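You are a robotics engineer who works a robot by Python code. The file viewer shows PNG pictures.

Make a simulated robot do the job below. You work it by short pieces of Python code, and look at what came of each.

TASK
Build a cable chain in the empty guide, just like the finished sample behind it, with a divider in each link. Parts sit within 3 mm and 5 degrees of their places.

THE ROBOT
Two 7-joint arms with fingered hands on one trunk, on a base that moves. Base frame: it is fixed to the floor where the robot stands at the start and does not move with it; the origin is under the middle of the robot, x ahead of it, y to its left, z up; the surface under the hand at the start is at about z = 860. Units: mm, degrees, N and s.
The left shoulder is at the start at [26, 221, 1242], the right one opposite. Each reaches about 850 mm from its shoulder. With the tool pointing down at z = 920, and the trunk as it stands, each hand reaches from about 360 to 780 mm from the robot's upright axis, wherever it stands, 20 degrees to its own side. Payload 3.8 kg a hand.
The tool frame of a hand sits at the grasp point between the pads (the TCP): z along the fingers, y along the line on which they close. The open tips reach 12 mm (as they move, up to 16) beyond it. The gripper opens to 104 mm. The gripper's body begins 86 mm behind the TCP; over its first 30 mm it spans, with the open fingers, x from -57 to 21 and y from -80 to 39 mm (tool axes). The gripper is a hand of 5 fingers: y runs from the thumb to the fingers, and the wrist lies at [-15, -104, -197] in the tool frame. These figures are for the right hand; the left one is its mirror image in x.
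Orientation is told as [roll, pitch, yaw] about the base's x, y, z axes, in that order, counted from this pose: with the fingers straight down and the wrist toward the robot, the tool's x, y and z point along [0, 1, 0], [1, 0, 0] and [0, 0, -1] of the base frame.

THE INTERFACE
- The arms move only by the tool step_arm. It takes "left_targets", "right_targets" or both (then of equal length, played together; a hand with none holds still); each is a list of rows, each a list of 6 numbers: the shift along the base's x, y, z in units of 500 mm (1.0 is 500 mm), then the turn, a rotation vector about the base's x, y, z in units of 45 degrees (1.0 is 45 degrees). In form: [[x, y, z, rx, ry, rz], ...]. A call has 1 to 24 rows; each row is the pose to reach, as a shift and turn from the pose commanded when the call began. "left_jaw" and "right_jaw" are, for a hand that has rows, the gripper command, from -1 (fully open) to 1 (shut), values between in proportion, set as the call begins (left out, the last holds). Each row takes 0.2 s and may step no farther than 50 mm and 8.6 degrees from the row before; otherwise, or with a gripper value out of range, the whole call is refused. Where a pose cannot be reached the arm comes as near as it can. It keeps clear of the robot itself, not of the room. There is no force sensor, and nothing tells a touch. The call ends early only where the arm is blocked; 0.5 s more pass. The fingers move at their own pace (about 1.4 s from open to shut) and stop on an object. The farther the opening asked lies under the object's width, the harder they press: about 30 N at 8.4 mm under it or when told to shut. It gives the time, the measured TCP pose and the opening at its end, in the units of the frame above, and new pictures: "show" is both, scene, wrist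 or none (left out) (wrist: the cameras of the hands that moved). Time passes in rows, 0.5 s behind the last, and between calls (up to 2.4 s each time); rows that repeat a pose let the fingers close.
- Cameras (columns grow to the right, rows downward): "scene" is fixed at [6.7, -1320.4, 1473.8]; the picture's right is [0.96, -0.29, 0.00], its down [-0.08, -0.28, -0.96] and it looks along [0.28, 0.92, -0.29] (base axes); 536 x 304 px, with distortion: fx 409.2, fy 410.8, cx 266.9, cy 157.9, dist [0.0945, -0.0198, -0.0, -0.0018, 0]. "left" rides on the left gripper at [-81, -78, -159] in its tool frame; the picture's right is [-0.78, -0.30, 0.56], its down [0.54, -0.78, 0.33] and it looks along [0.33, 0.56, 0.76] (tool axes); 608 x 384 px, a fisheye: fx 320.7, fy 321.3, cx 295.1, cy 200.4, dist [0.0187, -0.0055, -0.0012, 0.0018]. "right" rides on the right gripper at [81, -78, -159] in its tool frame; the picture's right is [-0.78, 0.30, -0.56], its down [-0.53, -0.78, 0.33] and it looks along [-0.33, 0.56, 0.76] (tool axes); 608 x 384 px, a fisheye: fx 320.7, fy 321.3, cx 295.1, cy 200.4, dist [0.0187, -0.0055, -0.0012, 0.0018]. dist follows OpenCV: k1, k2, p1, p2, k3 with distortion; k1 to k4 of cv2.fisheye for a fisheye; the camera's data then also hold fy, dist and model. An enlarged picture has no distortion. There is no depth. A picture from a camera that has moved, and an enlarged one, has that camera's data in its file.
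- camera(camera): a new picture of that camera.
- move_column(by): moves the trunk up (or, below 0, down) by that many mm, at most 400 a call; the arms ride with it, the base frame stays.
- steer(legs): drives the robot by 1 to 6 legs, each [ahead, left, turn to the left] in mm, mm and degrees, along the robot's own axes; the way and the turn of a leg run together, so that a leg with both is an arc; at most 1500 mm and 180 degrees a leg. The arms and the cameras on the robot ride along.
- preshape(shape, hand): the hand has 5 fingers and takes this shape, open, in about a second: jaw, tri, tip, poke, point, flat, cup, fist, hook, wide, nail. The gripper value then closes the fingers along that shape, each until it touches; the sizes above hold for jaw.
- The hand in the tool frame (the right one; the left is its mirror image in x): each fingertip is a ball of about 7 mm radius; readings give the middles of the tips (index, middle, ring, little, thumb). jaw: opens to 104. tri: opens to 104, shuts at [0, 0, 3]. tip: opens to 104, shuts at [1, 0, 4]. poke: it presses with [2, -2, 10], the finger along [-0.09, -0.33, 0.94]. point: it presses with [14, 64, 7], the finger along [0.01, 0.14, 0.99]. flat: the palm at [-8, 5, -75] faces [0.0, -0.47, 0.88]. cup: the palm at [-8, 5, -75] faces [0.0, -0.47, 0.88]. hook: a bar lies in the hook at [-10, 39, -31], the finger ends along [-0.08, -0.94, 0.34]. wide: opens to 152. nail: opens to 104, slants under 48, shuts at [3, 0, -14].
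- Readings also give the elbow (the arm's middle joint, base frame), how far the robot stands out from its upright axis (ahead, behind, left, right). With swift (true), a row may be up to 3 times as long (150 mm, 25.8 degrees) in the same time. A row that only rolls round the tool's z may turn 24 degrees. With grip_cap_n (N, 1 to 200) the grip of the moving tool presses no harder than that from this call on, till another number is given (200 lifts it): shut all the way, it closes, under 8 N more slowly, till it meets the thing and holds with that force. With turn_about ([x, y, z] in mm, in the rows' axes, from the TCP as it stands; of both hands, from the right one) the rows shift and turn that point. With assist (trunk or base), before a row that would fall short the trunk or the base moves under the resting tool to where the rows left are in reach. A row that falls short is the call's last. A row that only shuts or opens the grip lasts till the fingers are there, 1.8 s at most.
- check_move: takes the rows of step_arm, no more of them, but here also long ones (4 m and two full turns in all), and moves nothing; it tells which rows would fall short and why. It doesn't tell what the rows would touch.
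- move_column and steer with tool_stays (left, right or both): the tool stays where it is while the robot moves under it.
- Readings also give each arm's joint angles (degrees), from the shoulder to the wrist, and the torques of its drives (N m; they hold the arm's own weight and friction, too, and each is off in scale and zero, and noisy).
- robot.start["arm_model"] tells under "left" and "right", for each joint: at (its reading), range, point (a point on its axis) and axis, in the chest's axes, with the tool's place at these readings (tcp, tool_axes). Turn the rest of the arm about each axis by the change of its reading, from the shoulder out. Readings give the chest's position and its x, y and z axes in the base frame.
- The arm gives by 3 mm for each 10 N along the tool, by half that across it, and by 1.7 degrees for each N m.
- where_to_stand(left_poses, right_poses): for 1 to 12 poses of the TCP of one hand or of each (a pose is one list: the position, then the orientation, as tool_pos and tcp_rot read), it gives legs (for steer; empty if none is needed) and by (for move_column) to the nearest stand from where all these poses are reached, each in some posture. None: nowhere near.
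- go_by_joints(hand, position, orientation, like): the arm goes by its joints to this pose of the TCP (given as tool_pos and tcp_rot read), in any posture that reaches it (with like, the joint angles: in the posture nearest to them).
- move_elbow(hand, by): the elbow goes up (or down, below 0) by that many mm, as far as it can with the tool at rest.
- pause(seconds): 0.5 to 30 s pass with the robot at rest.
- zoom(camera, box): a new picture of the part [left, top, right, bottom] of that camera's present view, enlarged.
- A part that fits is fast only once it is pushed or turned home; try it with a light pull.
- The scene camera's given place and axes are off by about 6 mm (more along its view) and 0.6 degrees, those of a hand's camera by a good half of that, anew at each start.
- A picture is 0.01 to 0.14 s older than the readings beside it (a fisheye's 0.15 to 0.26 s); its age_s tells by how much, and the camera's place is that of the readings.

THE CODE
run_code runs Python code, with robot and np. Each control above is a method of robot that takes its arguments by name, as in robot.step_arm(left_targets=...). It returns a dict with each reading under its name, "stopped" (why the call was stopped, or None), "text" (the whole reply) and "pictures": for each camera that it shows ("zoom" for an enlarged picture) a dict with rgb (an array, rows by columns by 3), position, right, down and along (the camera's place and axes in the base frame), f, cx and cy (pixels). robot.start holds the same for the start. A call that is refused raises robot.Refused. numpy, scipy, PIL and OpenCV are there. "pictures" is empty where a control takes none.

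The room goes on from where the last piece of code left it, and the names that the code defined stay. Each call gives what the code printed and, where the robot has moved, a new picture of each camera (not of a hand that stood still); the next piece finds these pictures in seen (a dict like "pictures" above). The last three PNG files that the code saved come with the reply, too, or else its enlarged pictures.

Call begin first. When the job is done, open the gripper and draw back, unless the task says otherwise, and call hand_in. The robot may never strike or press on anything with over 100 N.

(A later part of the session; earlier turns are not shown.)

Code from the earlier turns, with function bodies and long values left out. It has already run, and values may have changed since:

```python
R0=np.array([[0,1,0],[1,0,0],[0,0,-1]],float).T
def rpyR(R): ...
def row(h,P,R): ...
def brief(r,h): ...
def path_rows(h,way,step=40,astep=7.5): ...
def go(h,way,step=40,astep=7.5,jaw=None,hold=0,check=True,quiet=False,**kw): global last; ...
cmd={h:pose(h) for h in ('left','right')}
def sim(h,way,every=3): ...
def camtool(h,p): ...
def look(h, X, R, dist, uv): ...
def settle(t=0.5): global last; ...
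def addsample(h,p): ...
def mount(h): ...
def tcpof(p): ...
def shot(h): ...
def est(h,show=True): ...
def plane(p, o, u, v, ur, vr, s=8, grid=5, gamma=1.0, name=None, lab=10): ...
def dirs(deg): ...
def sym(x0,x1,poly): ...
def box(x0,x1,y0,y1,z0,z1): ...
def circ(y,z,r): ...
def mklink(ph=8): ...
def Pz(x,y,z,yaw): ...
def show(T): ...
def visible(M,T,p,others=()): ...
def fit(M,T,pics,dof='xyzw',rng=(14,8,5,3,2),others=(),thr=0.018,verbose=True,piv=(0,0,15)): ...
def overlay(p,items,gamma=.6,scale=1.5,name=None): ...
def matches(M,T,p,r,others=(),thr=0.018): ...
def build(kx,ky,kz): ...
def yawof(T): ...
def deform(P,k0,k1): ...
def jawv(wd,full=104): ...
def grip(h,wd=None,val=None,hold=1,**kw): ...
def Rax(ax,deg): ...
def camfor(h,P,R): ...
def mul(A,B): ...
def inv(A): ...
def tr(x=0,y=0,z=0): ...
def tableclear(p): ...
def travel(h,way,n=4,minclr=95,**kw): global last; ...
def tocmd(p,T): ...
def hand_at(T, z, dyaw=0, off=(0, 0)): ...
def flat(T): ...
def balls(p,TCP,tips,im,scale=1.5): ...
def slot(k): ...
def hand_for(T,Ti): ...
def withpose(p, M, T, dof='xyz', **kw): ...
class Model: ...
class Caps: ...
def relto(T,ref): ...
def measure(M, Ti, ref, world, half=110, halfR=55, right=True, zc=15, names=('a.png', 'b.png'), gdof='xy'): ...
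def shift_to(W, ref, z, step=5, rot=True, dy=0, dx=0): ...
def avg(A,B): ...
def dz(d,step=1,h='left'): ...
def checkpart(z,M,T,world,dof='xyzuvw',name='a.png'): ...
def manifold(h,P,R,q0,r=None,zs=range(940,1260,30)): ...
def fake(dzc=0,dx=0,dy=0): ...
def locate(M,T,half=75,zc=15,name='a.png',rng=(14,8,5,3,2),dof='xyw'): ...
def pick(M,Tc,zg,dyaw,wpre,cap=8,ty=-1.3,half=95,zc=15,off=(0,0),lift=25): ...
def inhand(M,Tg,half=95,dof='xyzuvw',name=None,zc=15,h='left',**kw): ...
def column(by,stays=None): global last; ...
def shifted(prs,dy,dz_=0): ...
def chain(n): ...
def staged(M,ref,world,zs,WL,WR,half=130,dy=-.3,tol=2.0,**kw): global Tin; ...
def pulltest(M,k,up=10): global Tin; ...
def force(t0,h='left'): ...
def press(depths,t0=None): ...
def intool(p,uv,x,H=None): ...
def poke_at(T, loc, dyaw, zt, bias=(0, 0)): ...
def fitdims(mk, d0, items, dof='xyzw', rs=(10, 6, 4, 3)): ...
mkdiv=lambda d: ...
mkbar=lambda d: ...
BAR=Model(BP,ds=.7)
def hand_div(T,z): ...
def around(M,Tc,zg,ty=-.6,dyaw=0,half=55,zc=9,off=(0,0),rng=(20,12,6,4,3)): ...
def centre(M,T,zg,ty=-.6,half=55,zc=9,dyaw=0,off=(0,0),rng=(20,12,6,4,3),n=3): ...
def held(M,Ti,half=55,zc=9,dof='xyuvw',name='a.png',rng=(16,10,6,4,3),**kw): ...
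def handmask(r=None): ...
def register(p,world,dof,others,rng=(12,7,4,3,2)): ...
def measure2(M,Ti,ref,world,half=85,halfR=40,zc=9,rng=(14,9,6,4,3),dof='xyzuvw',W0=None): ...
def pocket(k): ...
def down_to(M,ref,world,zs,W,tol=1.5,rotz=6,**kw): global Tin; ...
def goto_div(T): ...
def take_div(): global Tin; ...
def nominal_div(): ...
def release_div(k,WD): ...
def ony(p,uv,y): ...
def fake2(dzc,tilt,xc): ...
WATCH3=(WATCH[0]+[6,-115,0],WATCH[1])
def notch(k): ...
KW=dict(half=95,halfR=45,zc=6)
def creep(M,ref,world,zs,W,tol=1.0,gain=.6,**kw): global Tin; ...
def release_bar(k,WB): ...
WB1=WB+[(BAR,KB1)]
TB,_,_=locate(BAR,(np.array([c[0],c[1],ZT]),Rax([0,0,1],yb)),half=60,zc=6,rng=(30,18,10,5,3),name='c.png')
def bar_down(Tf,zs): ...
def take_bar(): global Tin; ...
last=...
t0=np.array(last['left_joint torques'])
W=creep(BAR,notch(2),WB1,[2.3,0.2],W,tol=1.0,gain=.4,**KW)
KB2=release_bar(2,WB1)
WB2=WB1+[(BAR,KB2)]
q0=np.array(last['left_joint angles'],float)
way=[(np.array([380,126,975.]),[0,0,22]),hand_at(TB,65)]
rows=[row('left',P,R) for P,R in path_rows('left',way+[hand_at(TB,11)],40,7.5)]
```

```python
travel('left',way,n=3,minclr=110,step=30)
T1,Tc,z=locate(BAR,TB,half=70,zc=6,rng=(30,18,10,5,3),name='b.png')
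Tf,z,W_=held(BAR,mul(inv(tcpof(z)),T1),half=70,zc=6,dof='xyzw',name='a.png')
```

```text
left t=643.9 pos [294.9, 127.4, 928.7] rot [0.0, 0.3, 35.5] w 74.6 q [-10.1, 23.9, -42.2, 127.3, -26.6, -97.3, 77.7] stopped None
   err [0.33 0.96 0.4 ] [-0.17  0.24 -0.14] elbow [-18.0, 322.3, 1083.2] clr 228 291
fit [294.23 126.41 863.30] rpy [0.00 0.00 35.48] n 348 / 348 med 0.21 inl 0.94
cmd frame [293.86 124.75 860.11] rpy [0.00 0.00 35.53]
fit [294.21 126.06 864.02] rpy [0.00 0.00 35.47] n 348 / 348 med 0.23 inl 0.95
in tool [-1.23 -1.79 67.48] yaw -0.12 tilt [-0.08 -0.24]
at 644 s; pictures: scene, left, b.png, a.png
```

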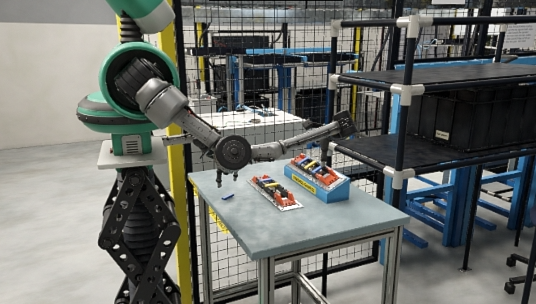

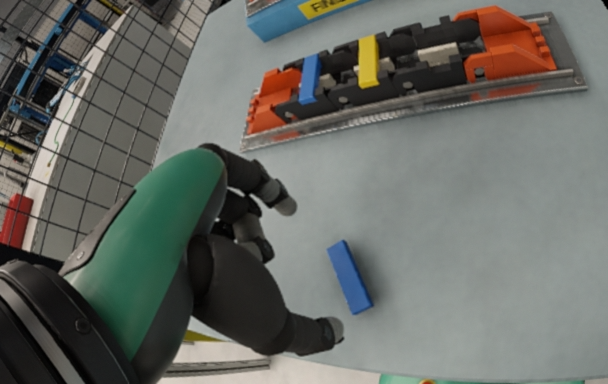

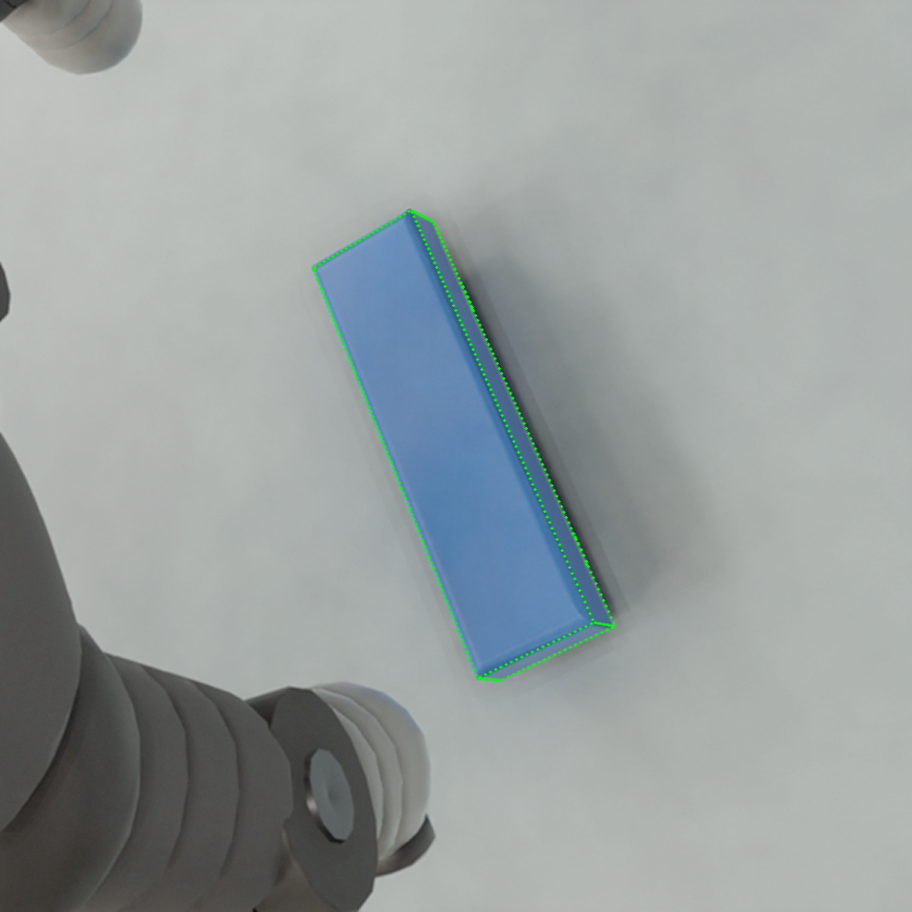

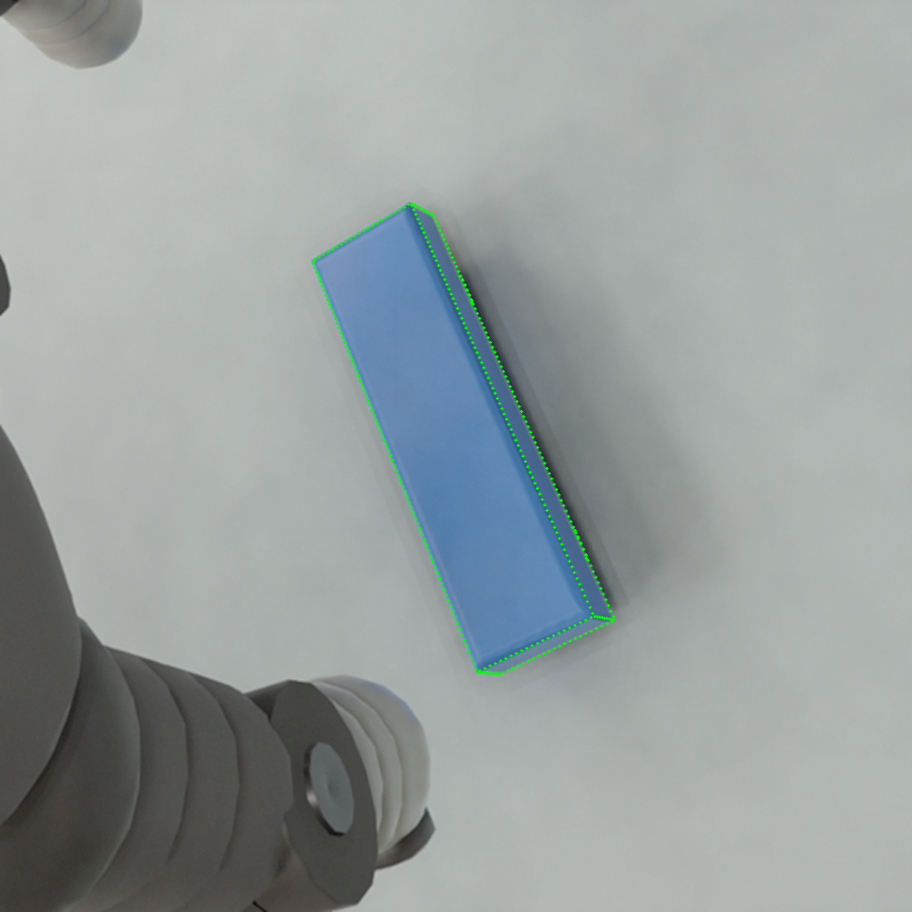

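```python
Tf=bar_down(Tf,[32]); grip('left',67); Tf=bar_down(Tf,[16])
t0=np.array(last['left_joint torques'])
Tf=bar_down(Tf,[11.3]); print(force(t0))
```

```text
fit [292.92 125.41 862.31] rpy [0.01 0.06 35.53] n 347 / 348 med 0.34 inl 0.93
in tool [ 0.12 -0.62 32.32] yaw -0.12 tilt [-0.08 -0.24]
   reading z 28.90000000000009 pic 31.321600721675168 [-17.5, 318.5, 1078.5]
w 71.6 [[0.0, 40.3, 5.3], [9.0, -3.6, -47.0], [24.7, -7.7, -54.8], [36.1, -8.2, -62.0], [-0.3, -41.1, 3.9]]
fit [294.51 125.33 862.79] rpy [-0.07 0.01 35.45] n 347 / 351 med 0.25 inl 0.90
in tool [ 0.39 -0.77 16.19] yaw -0.09 tilt [-0.08 -0.24]
   reading z 14.0 pic 15.672487543212355 [-20.3, 319.5, 1081.0]
fit [294.07 124.68 861.90] rpy [0.05 -0.05 35.48] n 348 / 353 med 0.38 inl 0.95
in tool [ 0.44 -0.27 10.53] yaw -0.10 tilt [-0.08 -0.24]
   reading z 8.0 pic 9.1268955193475 [-19.0, 320.1, 1080.4]
[-0.18  0.03  0.46]
at 650 s; pictures: scene, left, a.png
```

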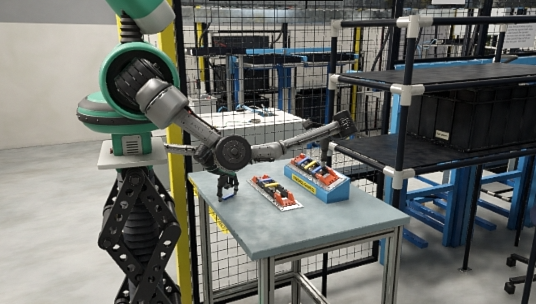

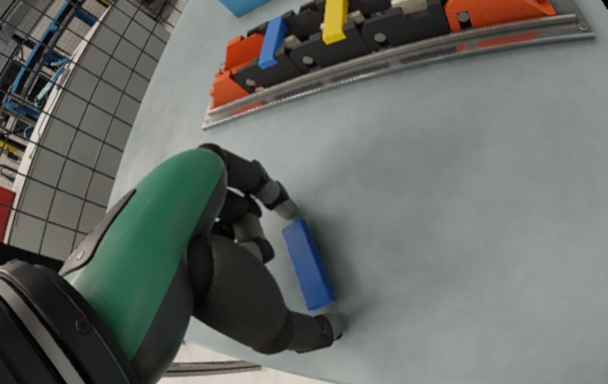

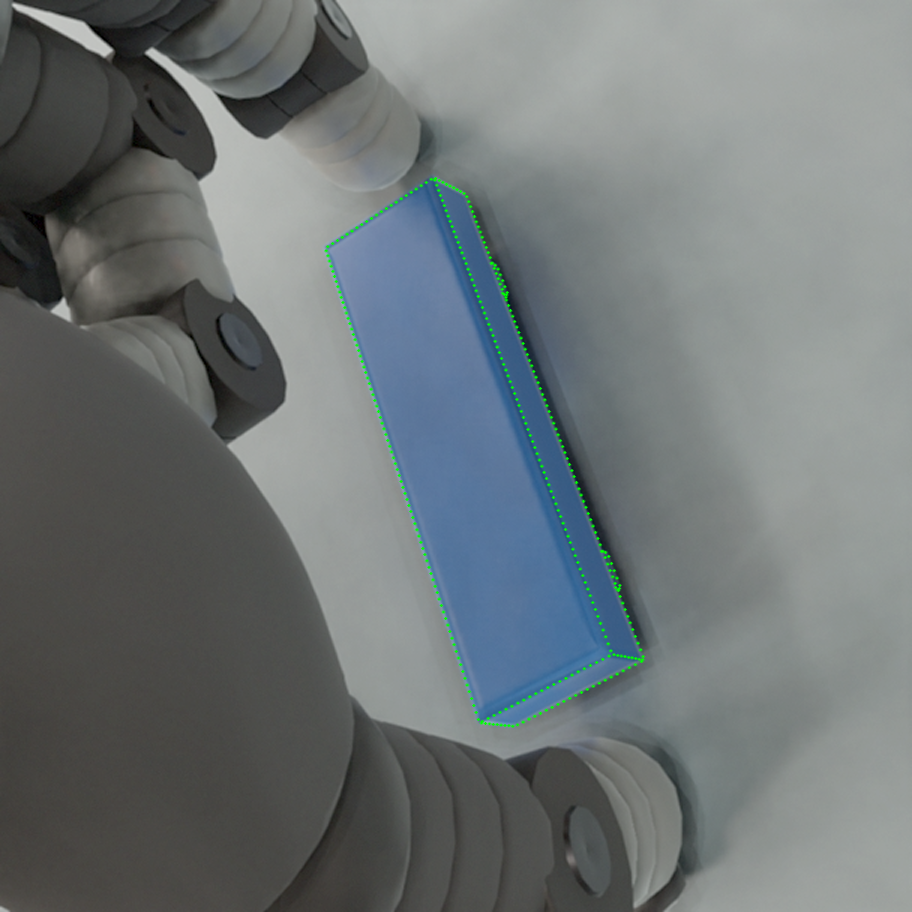

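```python
take_bar()
```

```text
w 64.3 [[0.2, 39.0, 3.9], [9.0, -3.6, -47.0], [24.7, -7.7, -54.8], [36.1, -8.2, -62.0], [0.3, -38.0, 3.1]]
w 51.9 [[0.2, 31.5, 4.9], [8.9, -2.9, -53.4], [24.9, -5.9, -62.2], [36.1, -6.0, -67.0], [1.0, -34.9, 3.3]]
fit [294.06 122.93 862.96] rpy [-10.12 1.09 36.00] n 303 / 311 med 0.44 inl 0.71
in tool [-0.79 -1.16 10.04] yaw 0.46 tilt [-10.22   0.97]
52.4 [[0.2, 31.5, 4.9], [8.6, -2.7, -54.6], [24.7, -5.2, -62.0], [37.0, -7.1, -68.4], [-1.9, -34.9, 2.8]]
fit [291.85 124.36 876.22] rpy [0.68 0.24 35.68] n 294 / 294 med 0.57 inl 0.76
in tool [ 0.63 -0.98 10.13] yaw 0.09 tilt [ 0.71 -0.07]
at 657 s; pictures: scene, left, b.png, a.png
```

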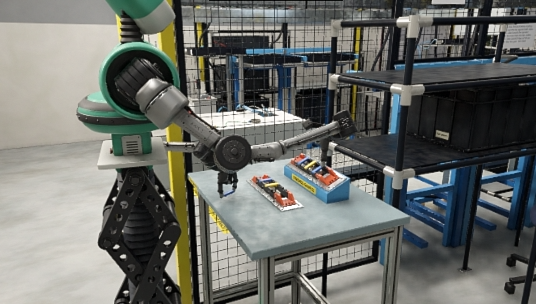

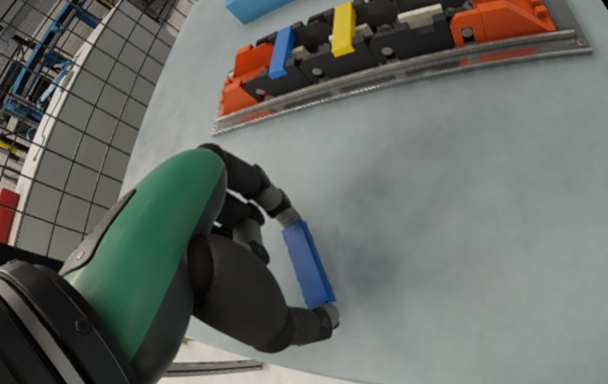

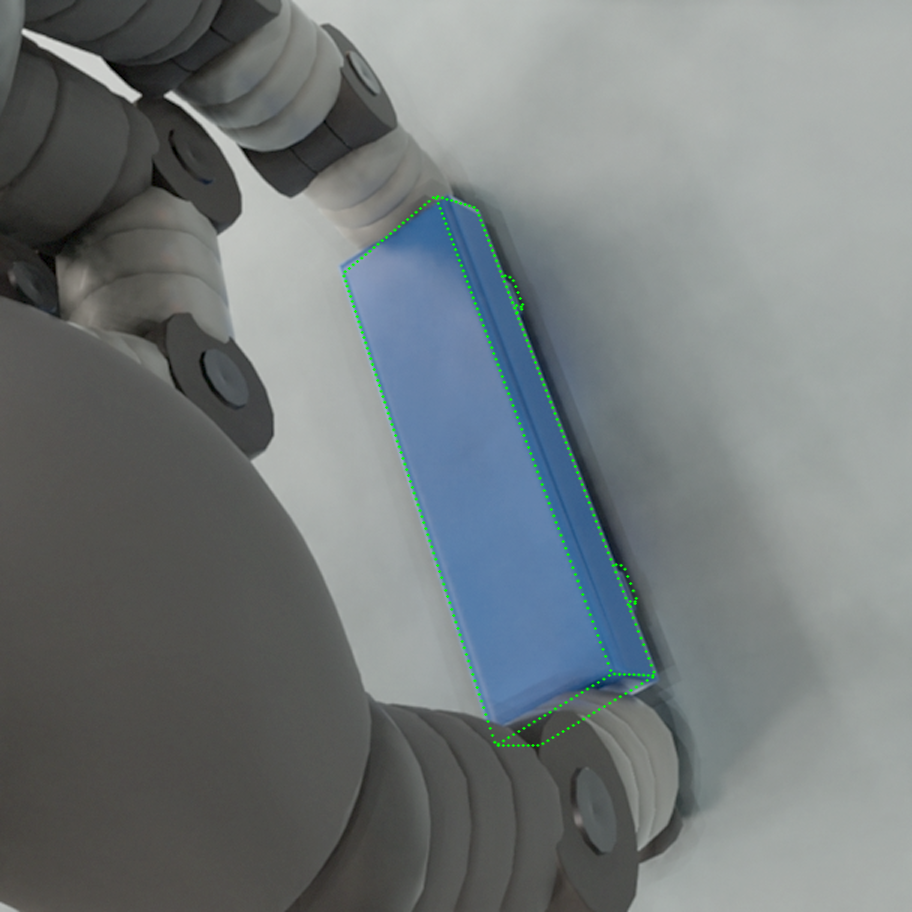

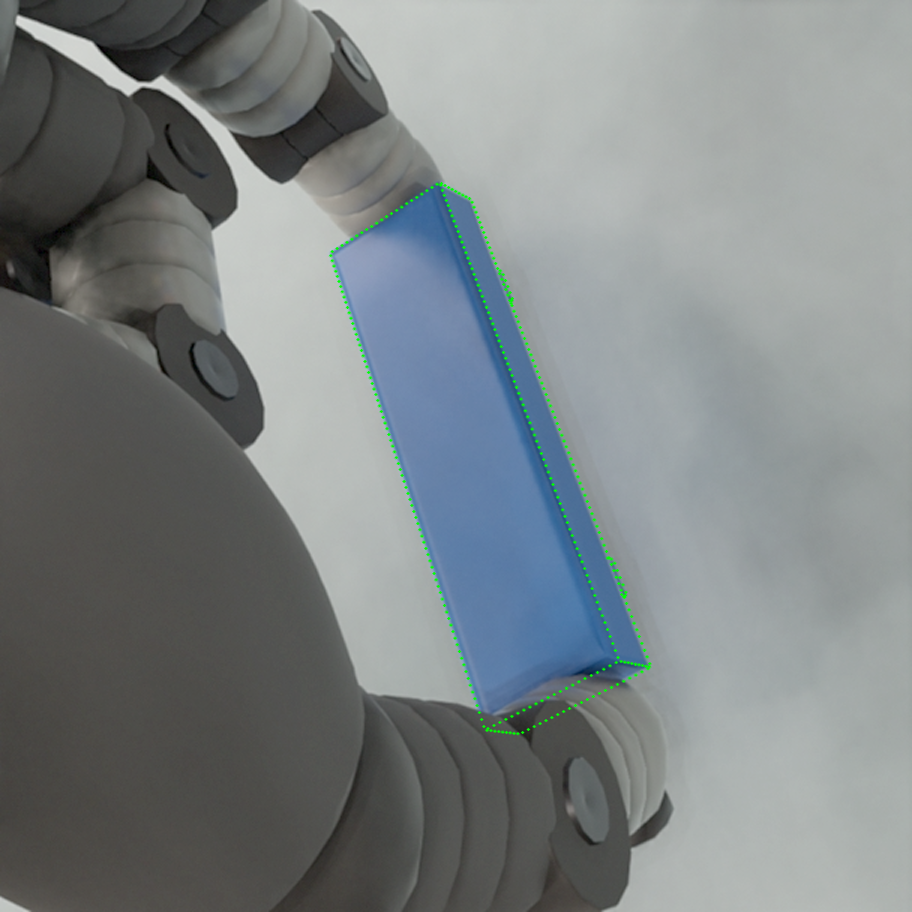

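```python
Tin=(np.array([.5,-.8,10.3]),R0.T@Rax([0,0,1],0))
P0,R_=cmd['left']
H=hand_for(mul(notch(3),tr(0,0,30)),Tin); print(H[0],rpyR(H[1]))
sim('right',[WATCH3],1)
go('right',[WATCH3],step=30); settle(); print(last['right_elbow'],last['chest position'])
travel('left',[(np.array([P0[0]+10,P0[1],925]),R_),(np.array([400,95,942.]),[0,0,18]),(H[0]+[0,0,10],H[1]),H],n=3,minclr=110,step=25)
print(last['left_gripper_width'])
Tin,W=measure2(BAR,Tin,notch(3),WB2,**KW)
```

```text
[483.24  64.62 929.3 ] [0.   0.   6.86]
[ 557. -145. 1058.] [  7. -24.  73.] e0.0 q [ 42.  20. -12.  60.  83. -85. -69.] elb [ 216. -313. 1165.] clr 834 wr [ 544. -323. 1193.] clr 917
[ 556. -145. 1022.] [  7. -24.  73.] e0.0 q [ 41.  19. -13.  55.  83. -84. -75.] elb [ 215. -308. 1161.] clr 828 wr [ 544. -323. 1156.] clr 917
[ 556. -145.  985.] [  7. -24.  74.] e0.0 q [ 41.  17. -13.  48.  83. -82. -81.] elb [ 218. -300. 1160.] clr 821 wr [ 543. -323. 1119.] clr 917
right t=658.4 pos [556.3, -146.2, 983.6] rot [6.9, -24.2, 73.7] w 103.6 q [41.8, 16.8, -12.6, 46.8, 82.4, -82.2, -81.9] stopped None
   err [ 0.3 -1.2 -1.4] [ 0.11 -0.01  0.18]
[219.6, -298.1, 1162.0] [-28.4, 0.9, 1353.4]
left t=664.2 pos [482.5, 65.3, 930.5] rot [0.1, -0.1, 6.7] w 51.2 q [19.4, 15.0, -41.1, 96.5, -4.0, -76.4, 49.5] stopped None
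   err [-0.74  0.68  1.2 ] [ 0.11 -0.09 -0.16] elbow [125.9, 277.4, 1092.0] clr 243 214
51.2
fit [481.60 64.46 922.48] rpy [1.39 1.41 7.43] n 625 / 626 med 0.54 inl 0.84
OFF [-0.85 -0.46 33.48] [1.38 1.42 0.55]  in tool [-0.36 -2.25  8.62]
at 664 s; pictures: scene, right, left, a.png, b.png
```

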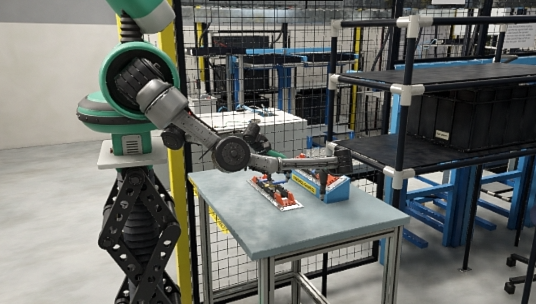

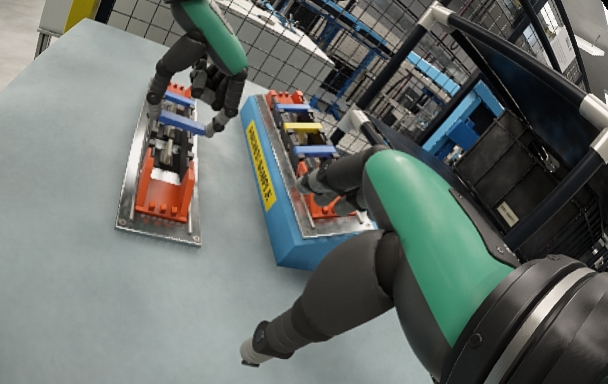

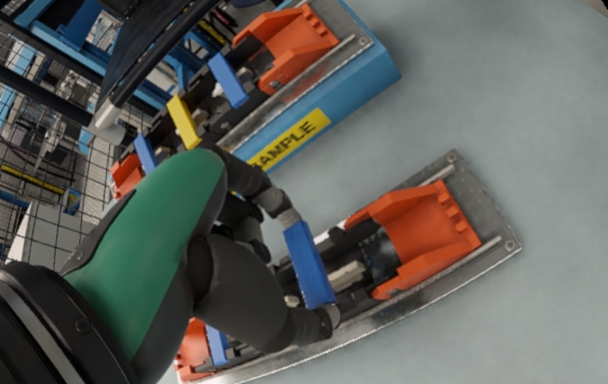

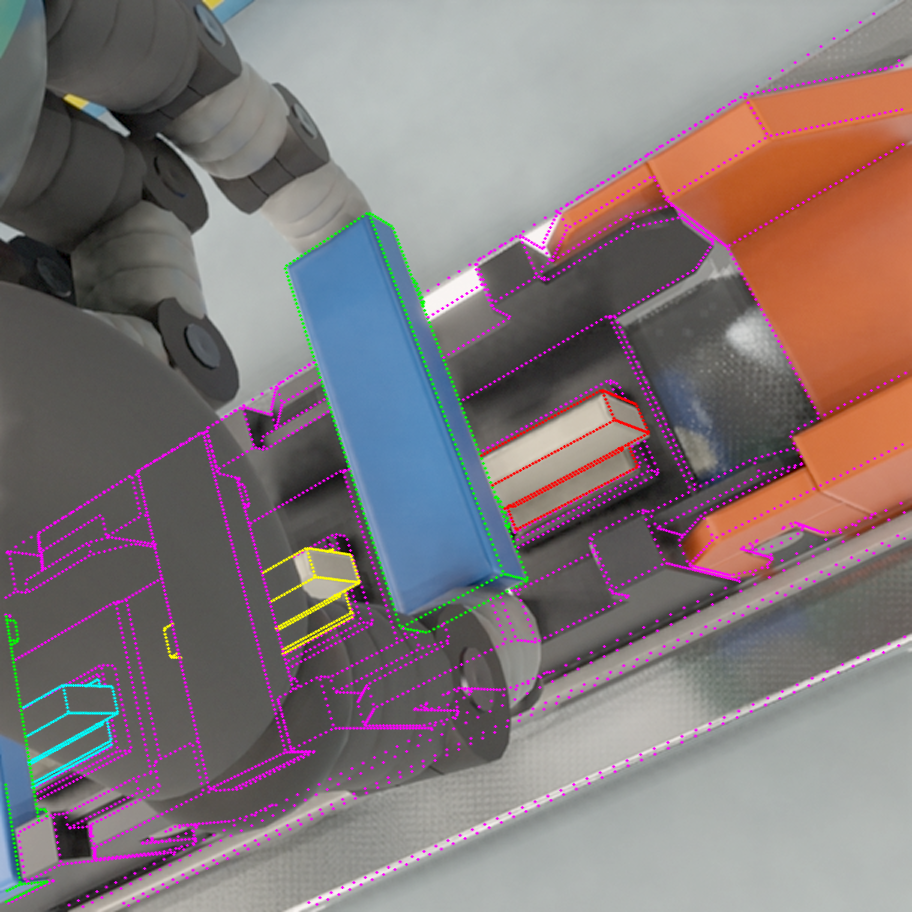

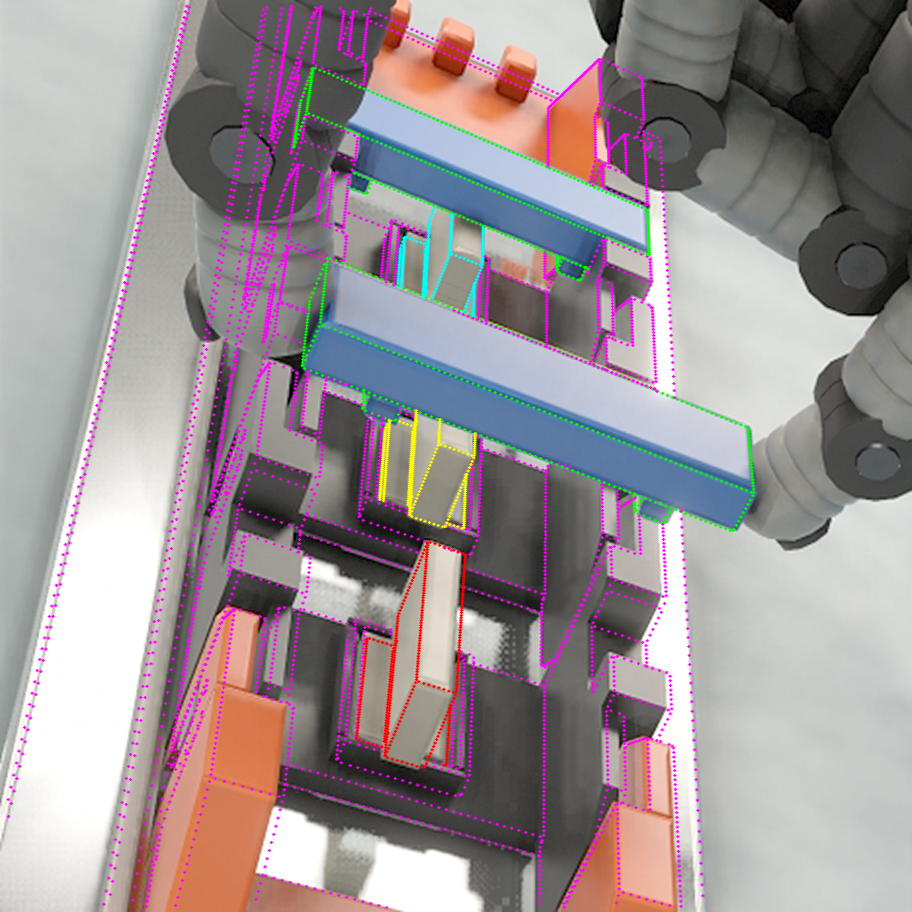

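```python
W=creep(BAR,notch(3),WB2,[18],W,tol=2,gain=.7,**KW)
W=creep(BAR,notch(3),WB2,[13,9.8],W,tol=1.5,gain=.6,**KW)
```

```text
fit [482.67 65.81 904.96] rpy [0.52 0.15 7.19] n 625 / 626 med 0.67 inl 0.81
OFF [ 0.38  0.75 15.96] [0.52 0.15 0.33]  in tool [-0.23 -2.39  8.53]
   w 51.9 [0.2, 31.5, 4.9] [-0.5, -34.6, 3.3]
HALT
fit [483.21 65.14 901.96] rpy [-1.33 -0.42 6.94] n 621 / 623 med 0.65 inl 0.80
OFF [ 0.84  0.02 12.96] [-1.33 -0.42  0.07]  in tool [ 0.08 -2.01  9.53]
   w 51.9 [0.2, 31.5, 4.9] [-0.5, -34.6, 3.3]
fit [482.15 64.77 899.92] rpy [-3.48 0.09 7.14] n 609 / 631 med 0.56 inl 0.92
OFF [-0.26 -0.22 10.92] [-3.48  0.08  0.28]  in tool [-0.2  -1.85  9.66]
   w 51.9 [0.2, 31.5, 4.9] [-0.5, -34.6, 3.3]
at 669 s; pictures: scene, left, a.png, b.png
```

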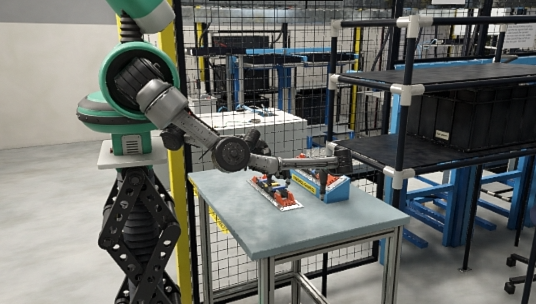

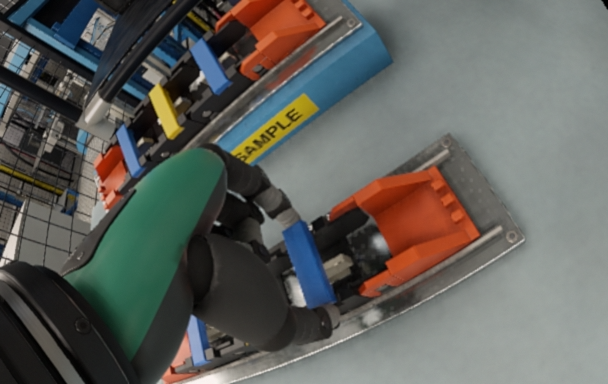

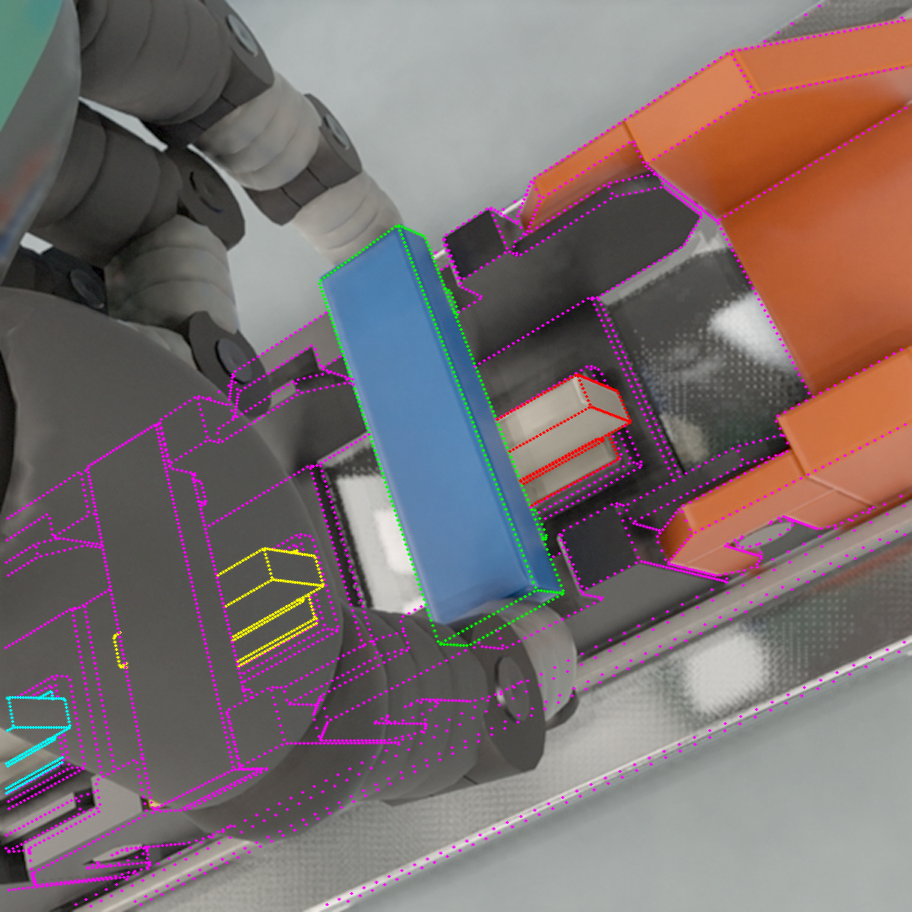

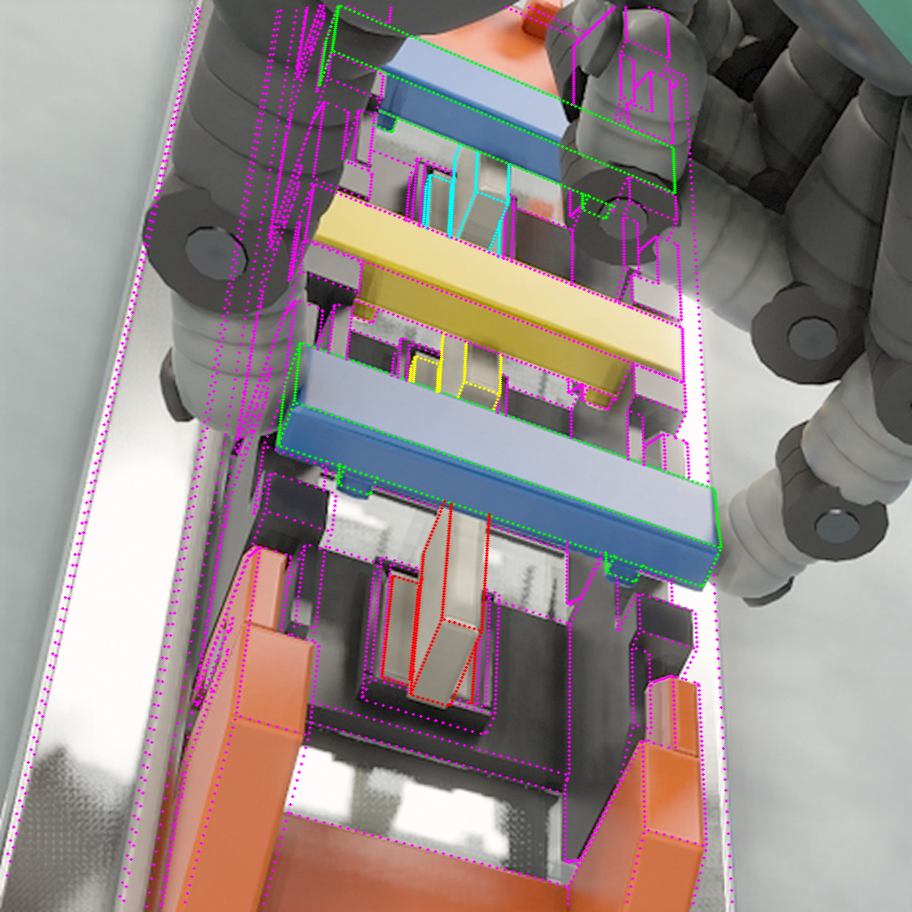

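```python
t0=np.array(last['left_joint torques'])
for zt in (8.5,6.2,4.2):
    Tin=(Tin[0],R0.T@Rax([1,0,0],.8))
    W=creep(BAR,notch(3),WB2,[zt],W,tol=1.0,gain=.6,**KW); F=force(t0); print(F)
    o,r_=relto(W,notch(3))
    if np.abs(o[:2]).max()>1.0 or abs(o[2]-zt)>2 or np.linalg.norm(F)>3: break
```

```text
fit [481.33 64.36 896.54] rpy [-1.02 0.18 7.30] n 610 / 612 med 0.64 inl 0.85
OFF [-1.12 -0.53  7.54] [-1.02  0.17  0.45]  in tool [-0.13 -2.16  8.93]
   w 51.9 [0.2, 31.5, 4.9] [-0.5, -34.6, 3.3]
HALT
[-0.28 -0.25  0.32]
at 670 s; pictures: scene, a.png, b.png
```

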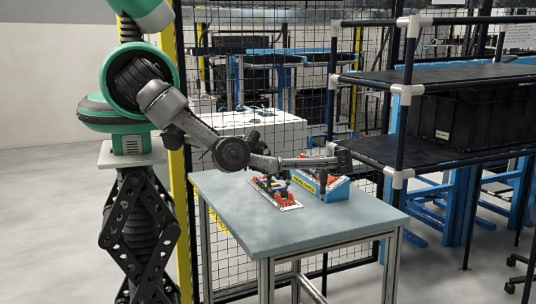

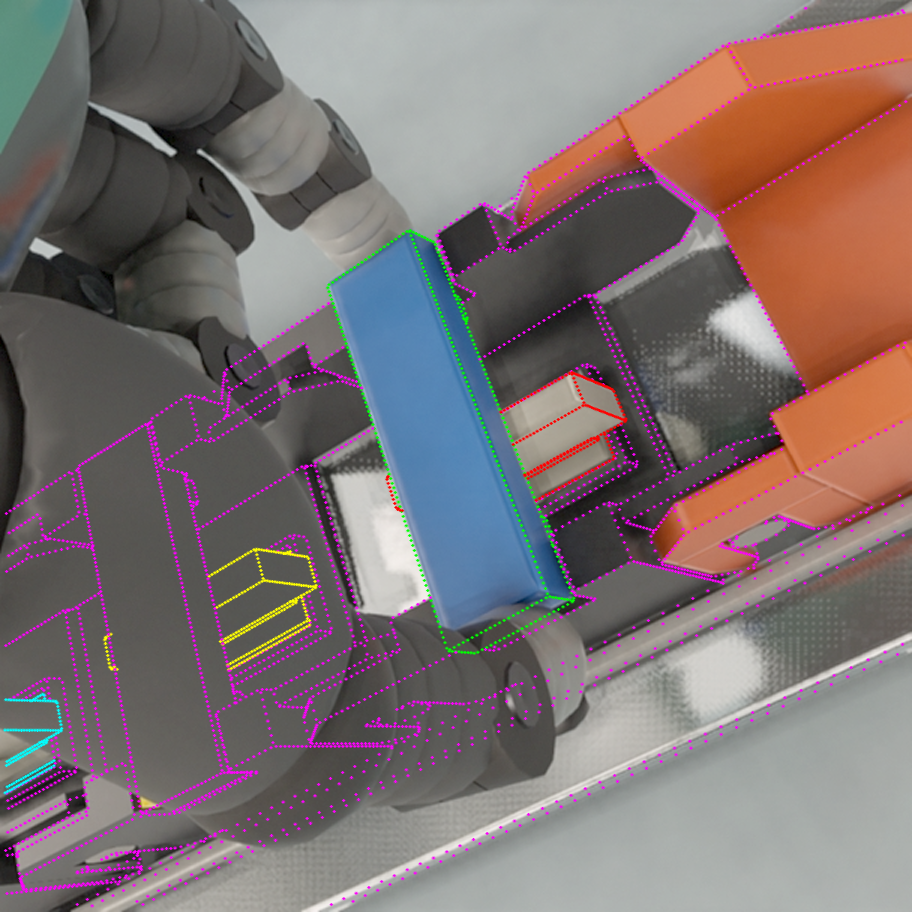

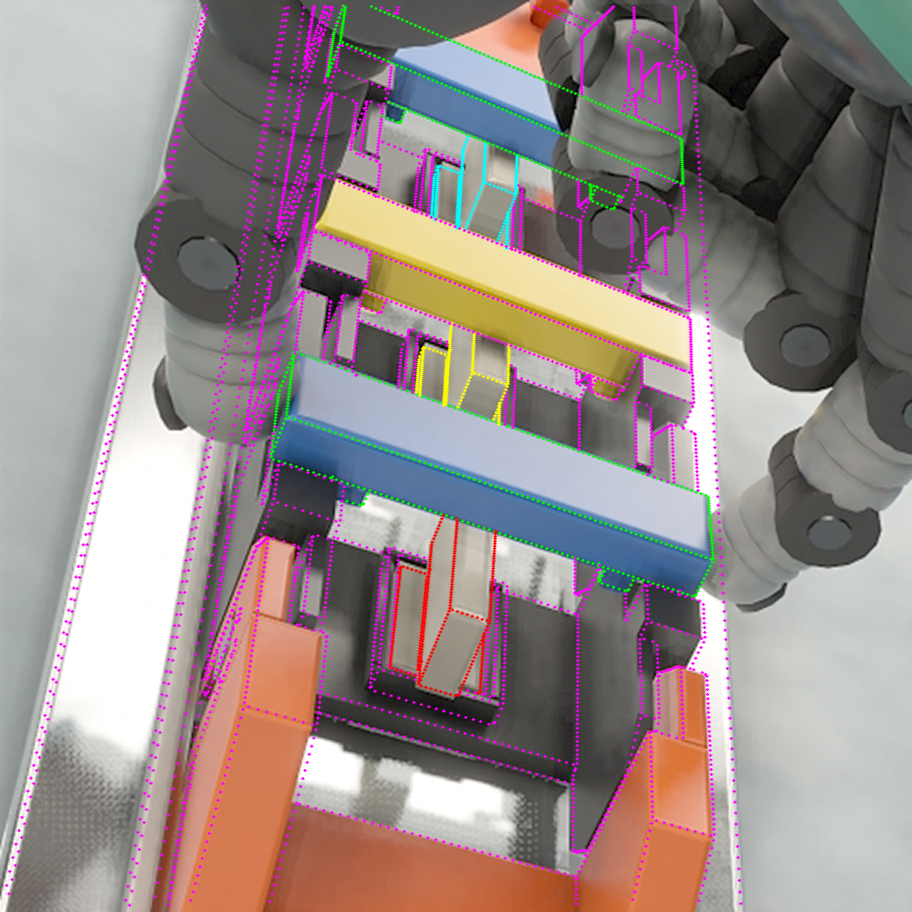

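```python
for zt in (6.2,4.2):
    Tin=(Tin[0],R0.T@Rax([1,0,0],.8))
    W=creep(BAR,notch(3),WB2,[zt],W,tol=1.0,gain=.7,**KW); F=force(t0); print(F)
    o,r_=relto(W,notch(3))
    if np.abs(o[:2]).max()>1.0 or abs(o[2]-zt)>2 or np.linalg.norm(F)>3: break
```

```text
fit [482.56 65.84 896.31] rpy [-0.70 0.49 6.68] n 615 / 617 med 0.69 inl 0.88
OFF [0.27 0.8  7.31] [-0.7   0.49 -0.18]  in tool [ 0.09 -2.18  8.57]
   w 51.3 [0.2, 31.5, 4.9] [-0.5, -34.6, 3.3]
[-0.05 -0.31  0.31]
fit [482.72 64.63 893.16] rpy [-1.44 -0.67 6.62] n 546 / 548 med 0.60 inl 0.85
OFF [ 0.29 -0.42  4.16] [-1.44 -0.67 -0.25]  in tool [-0.06 -1.91  9.07]
   w 52.1 [0.2, 31.5, 4.9] [-1.1, -35.5, 3.1]
[-0.02 -0.35  0.21]
at 673 s; pictures: scene, left, a.png, b.png
```

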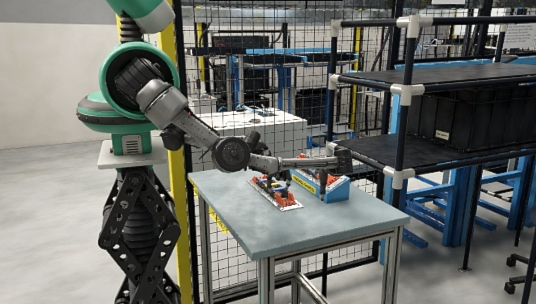

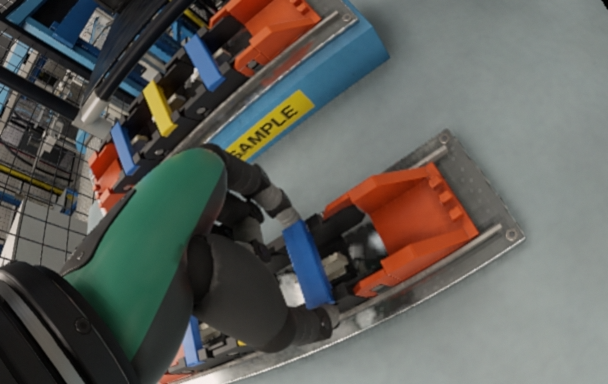

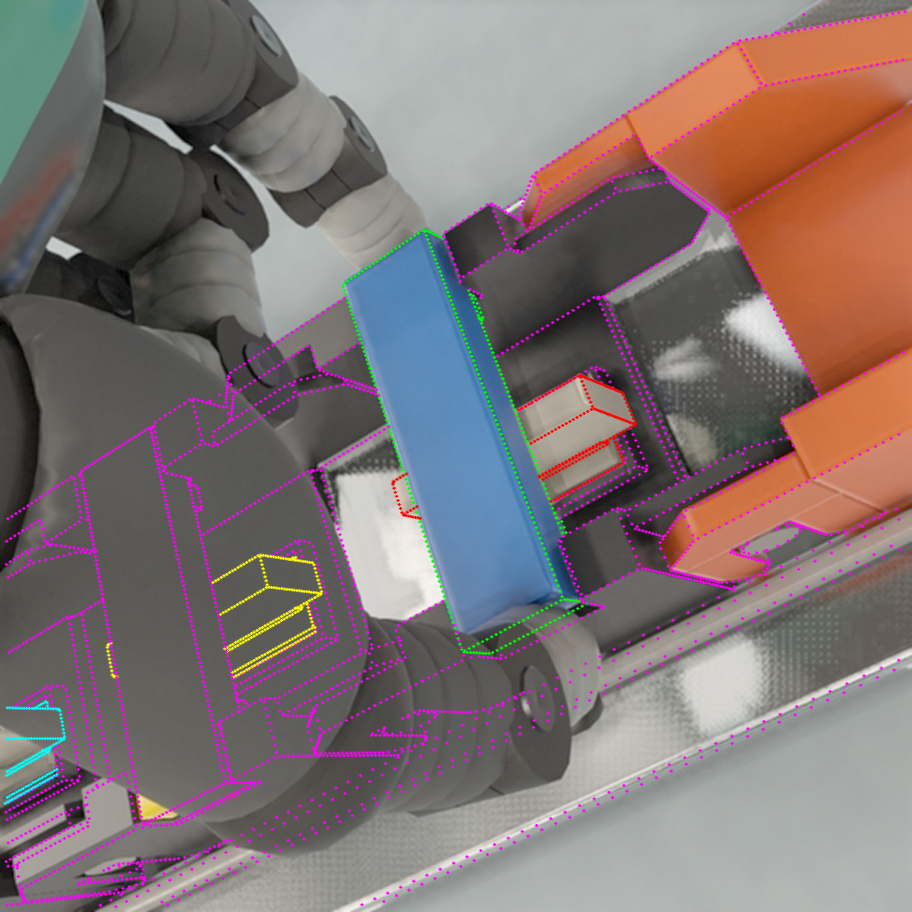

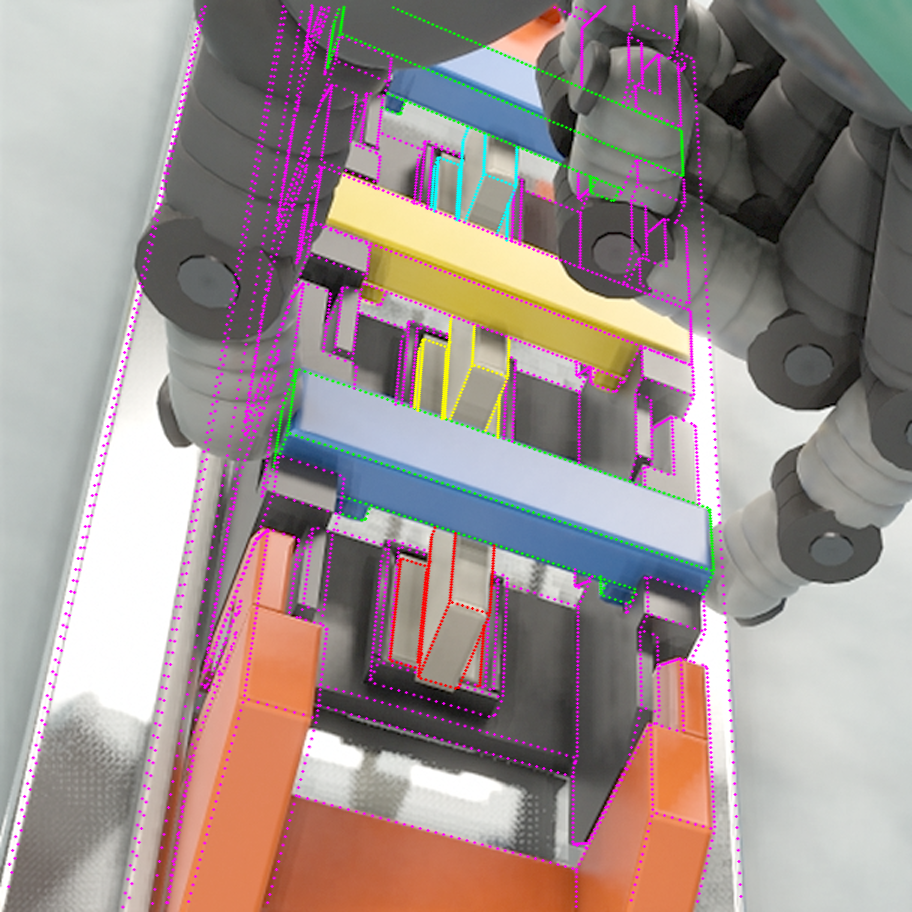

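```python
for zt in (2.3,0.3):
    Tin=(Tin[0],R0.T@Rax([1,0,0],.8))
    W=creep(BAR,notch(3),WB2,[zt],W,tol=1.0,gain=.4,**KW); F=force(t0); print(F)
    o,r_=relto(W,notch(3))
    if np.abs(o[:2]).max()>1.0 or abs(o[2]-zt)>2 or np.linalg.norm(F)>3: break
```

```text
fit [482.61 64.38 890.57] rpy [-1.83 -0.08 6.75] n 555 / 559 med 0.57 inl 0.86
OFF [ 0.15 -0.66  1.57] [-1.83 -0.08 -0.11]  in tool [ 0.18 -1.47  9.13]
   w 52.2 [0.2, 31.5, 4.9] [-0.1, -35.3, 3.6]
[-0.49  0.23  0.56]
fit [482.26 64.98 889.68] rpy [-1.82 -0.41 6.99] n 559 / 561 med 0.56 inl 0.87
OFF [-0.13 -0.02  0.68] [-1.82 -0.41  0.12]  in tool [-0.26 -1.43  9.22]
   w 51.8 [0.2, 31.5, 4.9] [-1.2, -35.3, 3.9]
[ 0.29 -0.13  0.29]
at 676 s; pictures: scene, left, a.png, b.png
```

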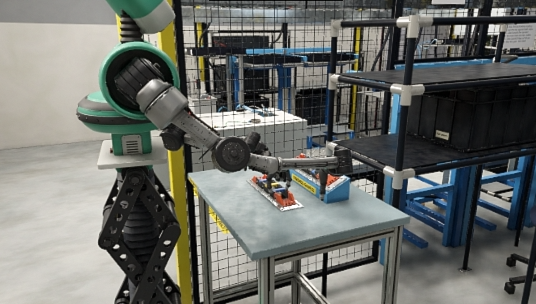

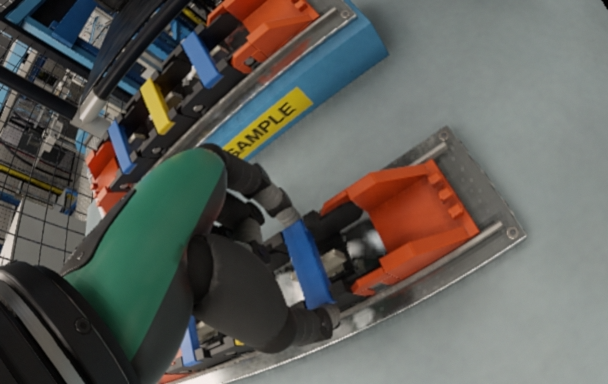

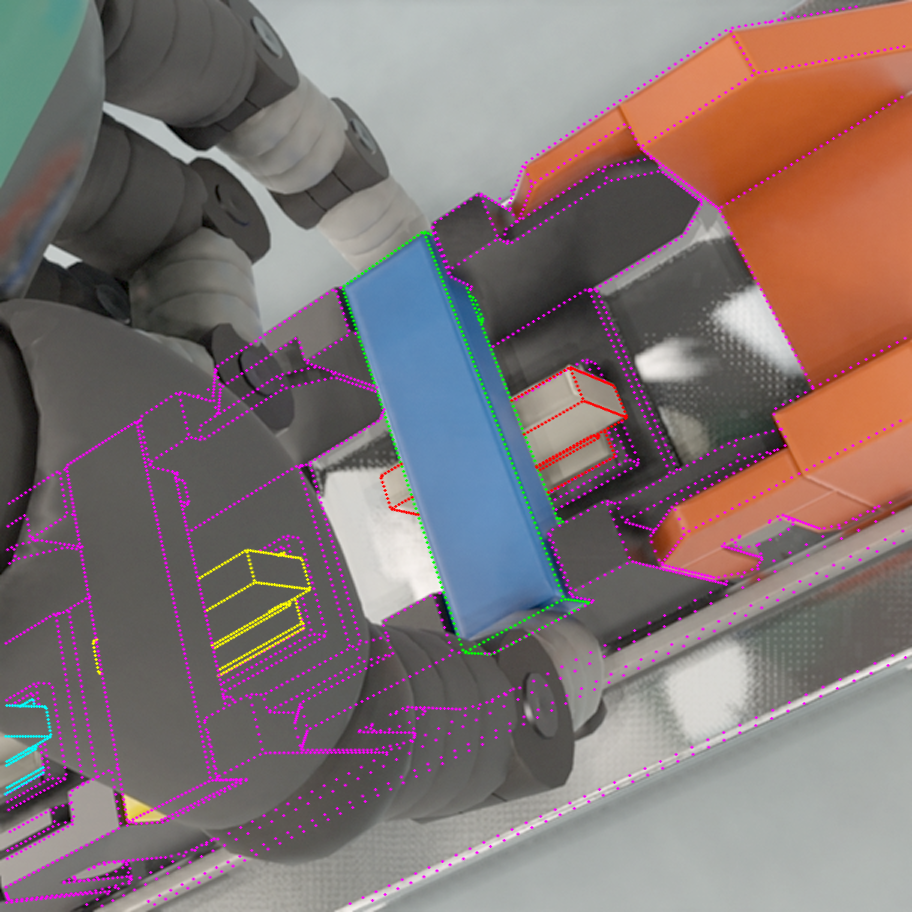

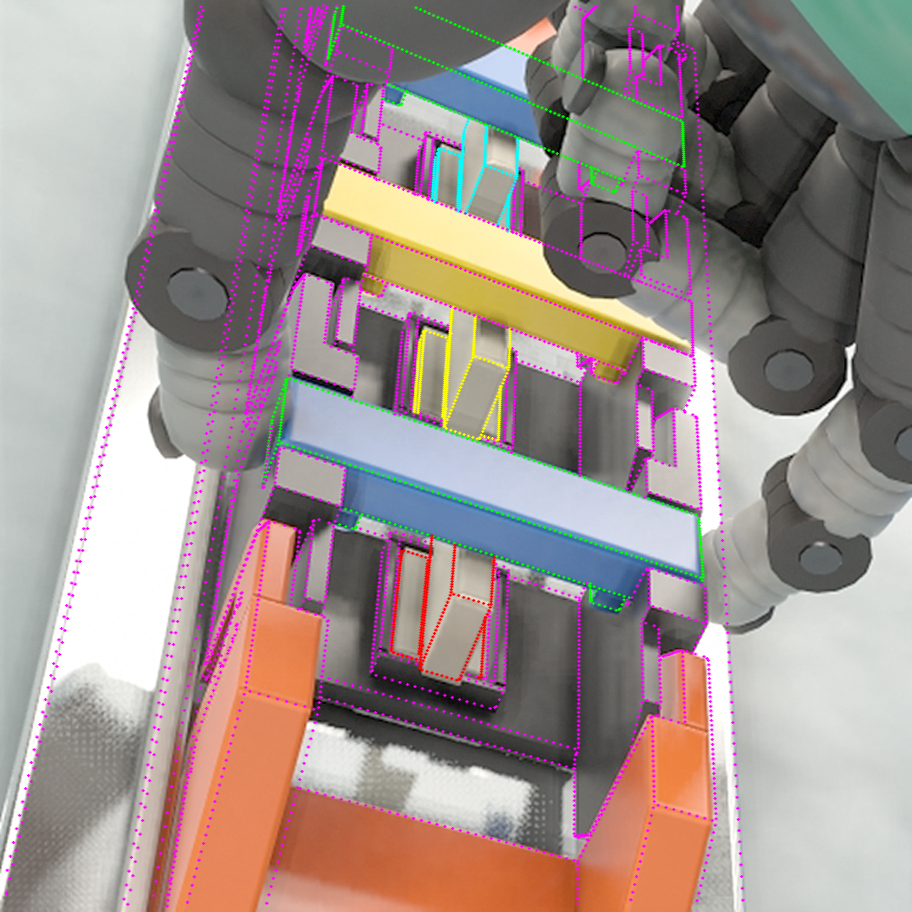

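```python
KB3=release_bar(3,WB2); WALL=WB2+[(BAR,KB3)]
```

```text
w 63.9 [[-0.8, 37.9, 4.6], [9.0, -3.7, -47.1], [25.1, -7.1, -55.4], [35.2, -8.0, -62.0], [0.6, -38.6, 2.9]]
w 71.0 [[-0.1, 41.0, 4.0], [9.0, -3.7, -47.1], [25.1, -7.1, -55.4], [35.2, -8.0, -62.0], [-0.1, -42.4, 2.8]]
w 74.5 [[-0.4, 43.6, 4.4], [9.0, -3.7, -47.1], [25.1, -7.1, -55.4], [35.2, -8.0, -62.0], [-0.4, -42.6, 3.0]]
fit [482.45 65.11 889.66] rpy [-0.26 0.23 7.16] n 636 / 640 med 0.47 inl 0.87
OFF [0.07 0.08 0.66] [-0.26  0.23  0.3 ]  in tool [-1.02 -1.27 53.75]
at 684 s; pictures: scene, left, a.png, b.png
```

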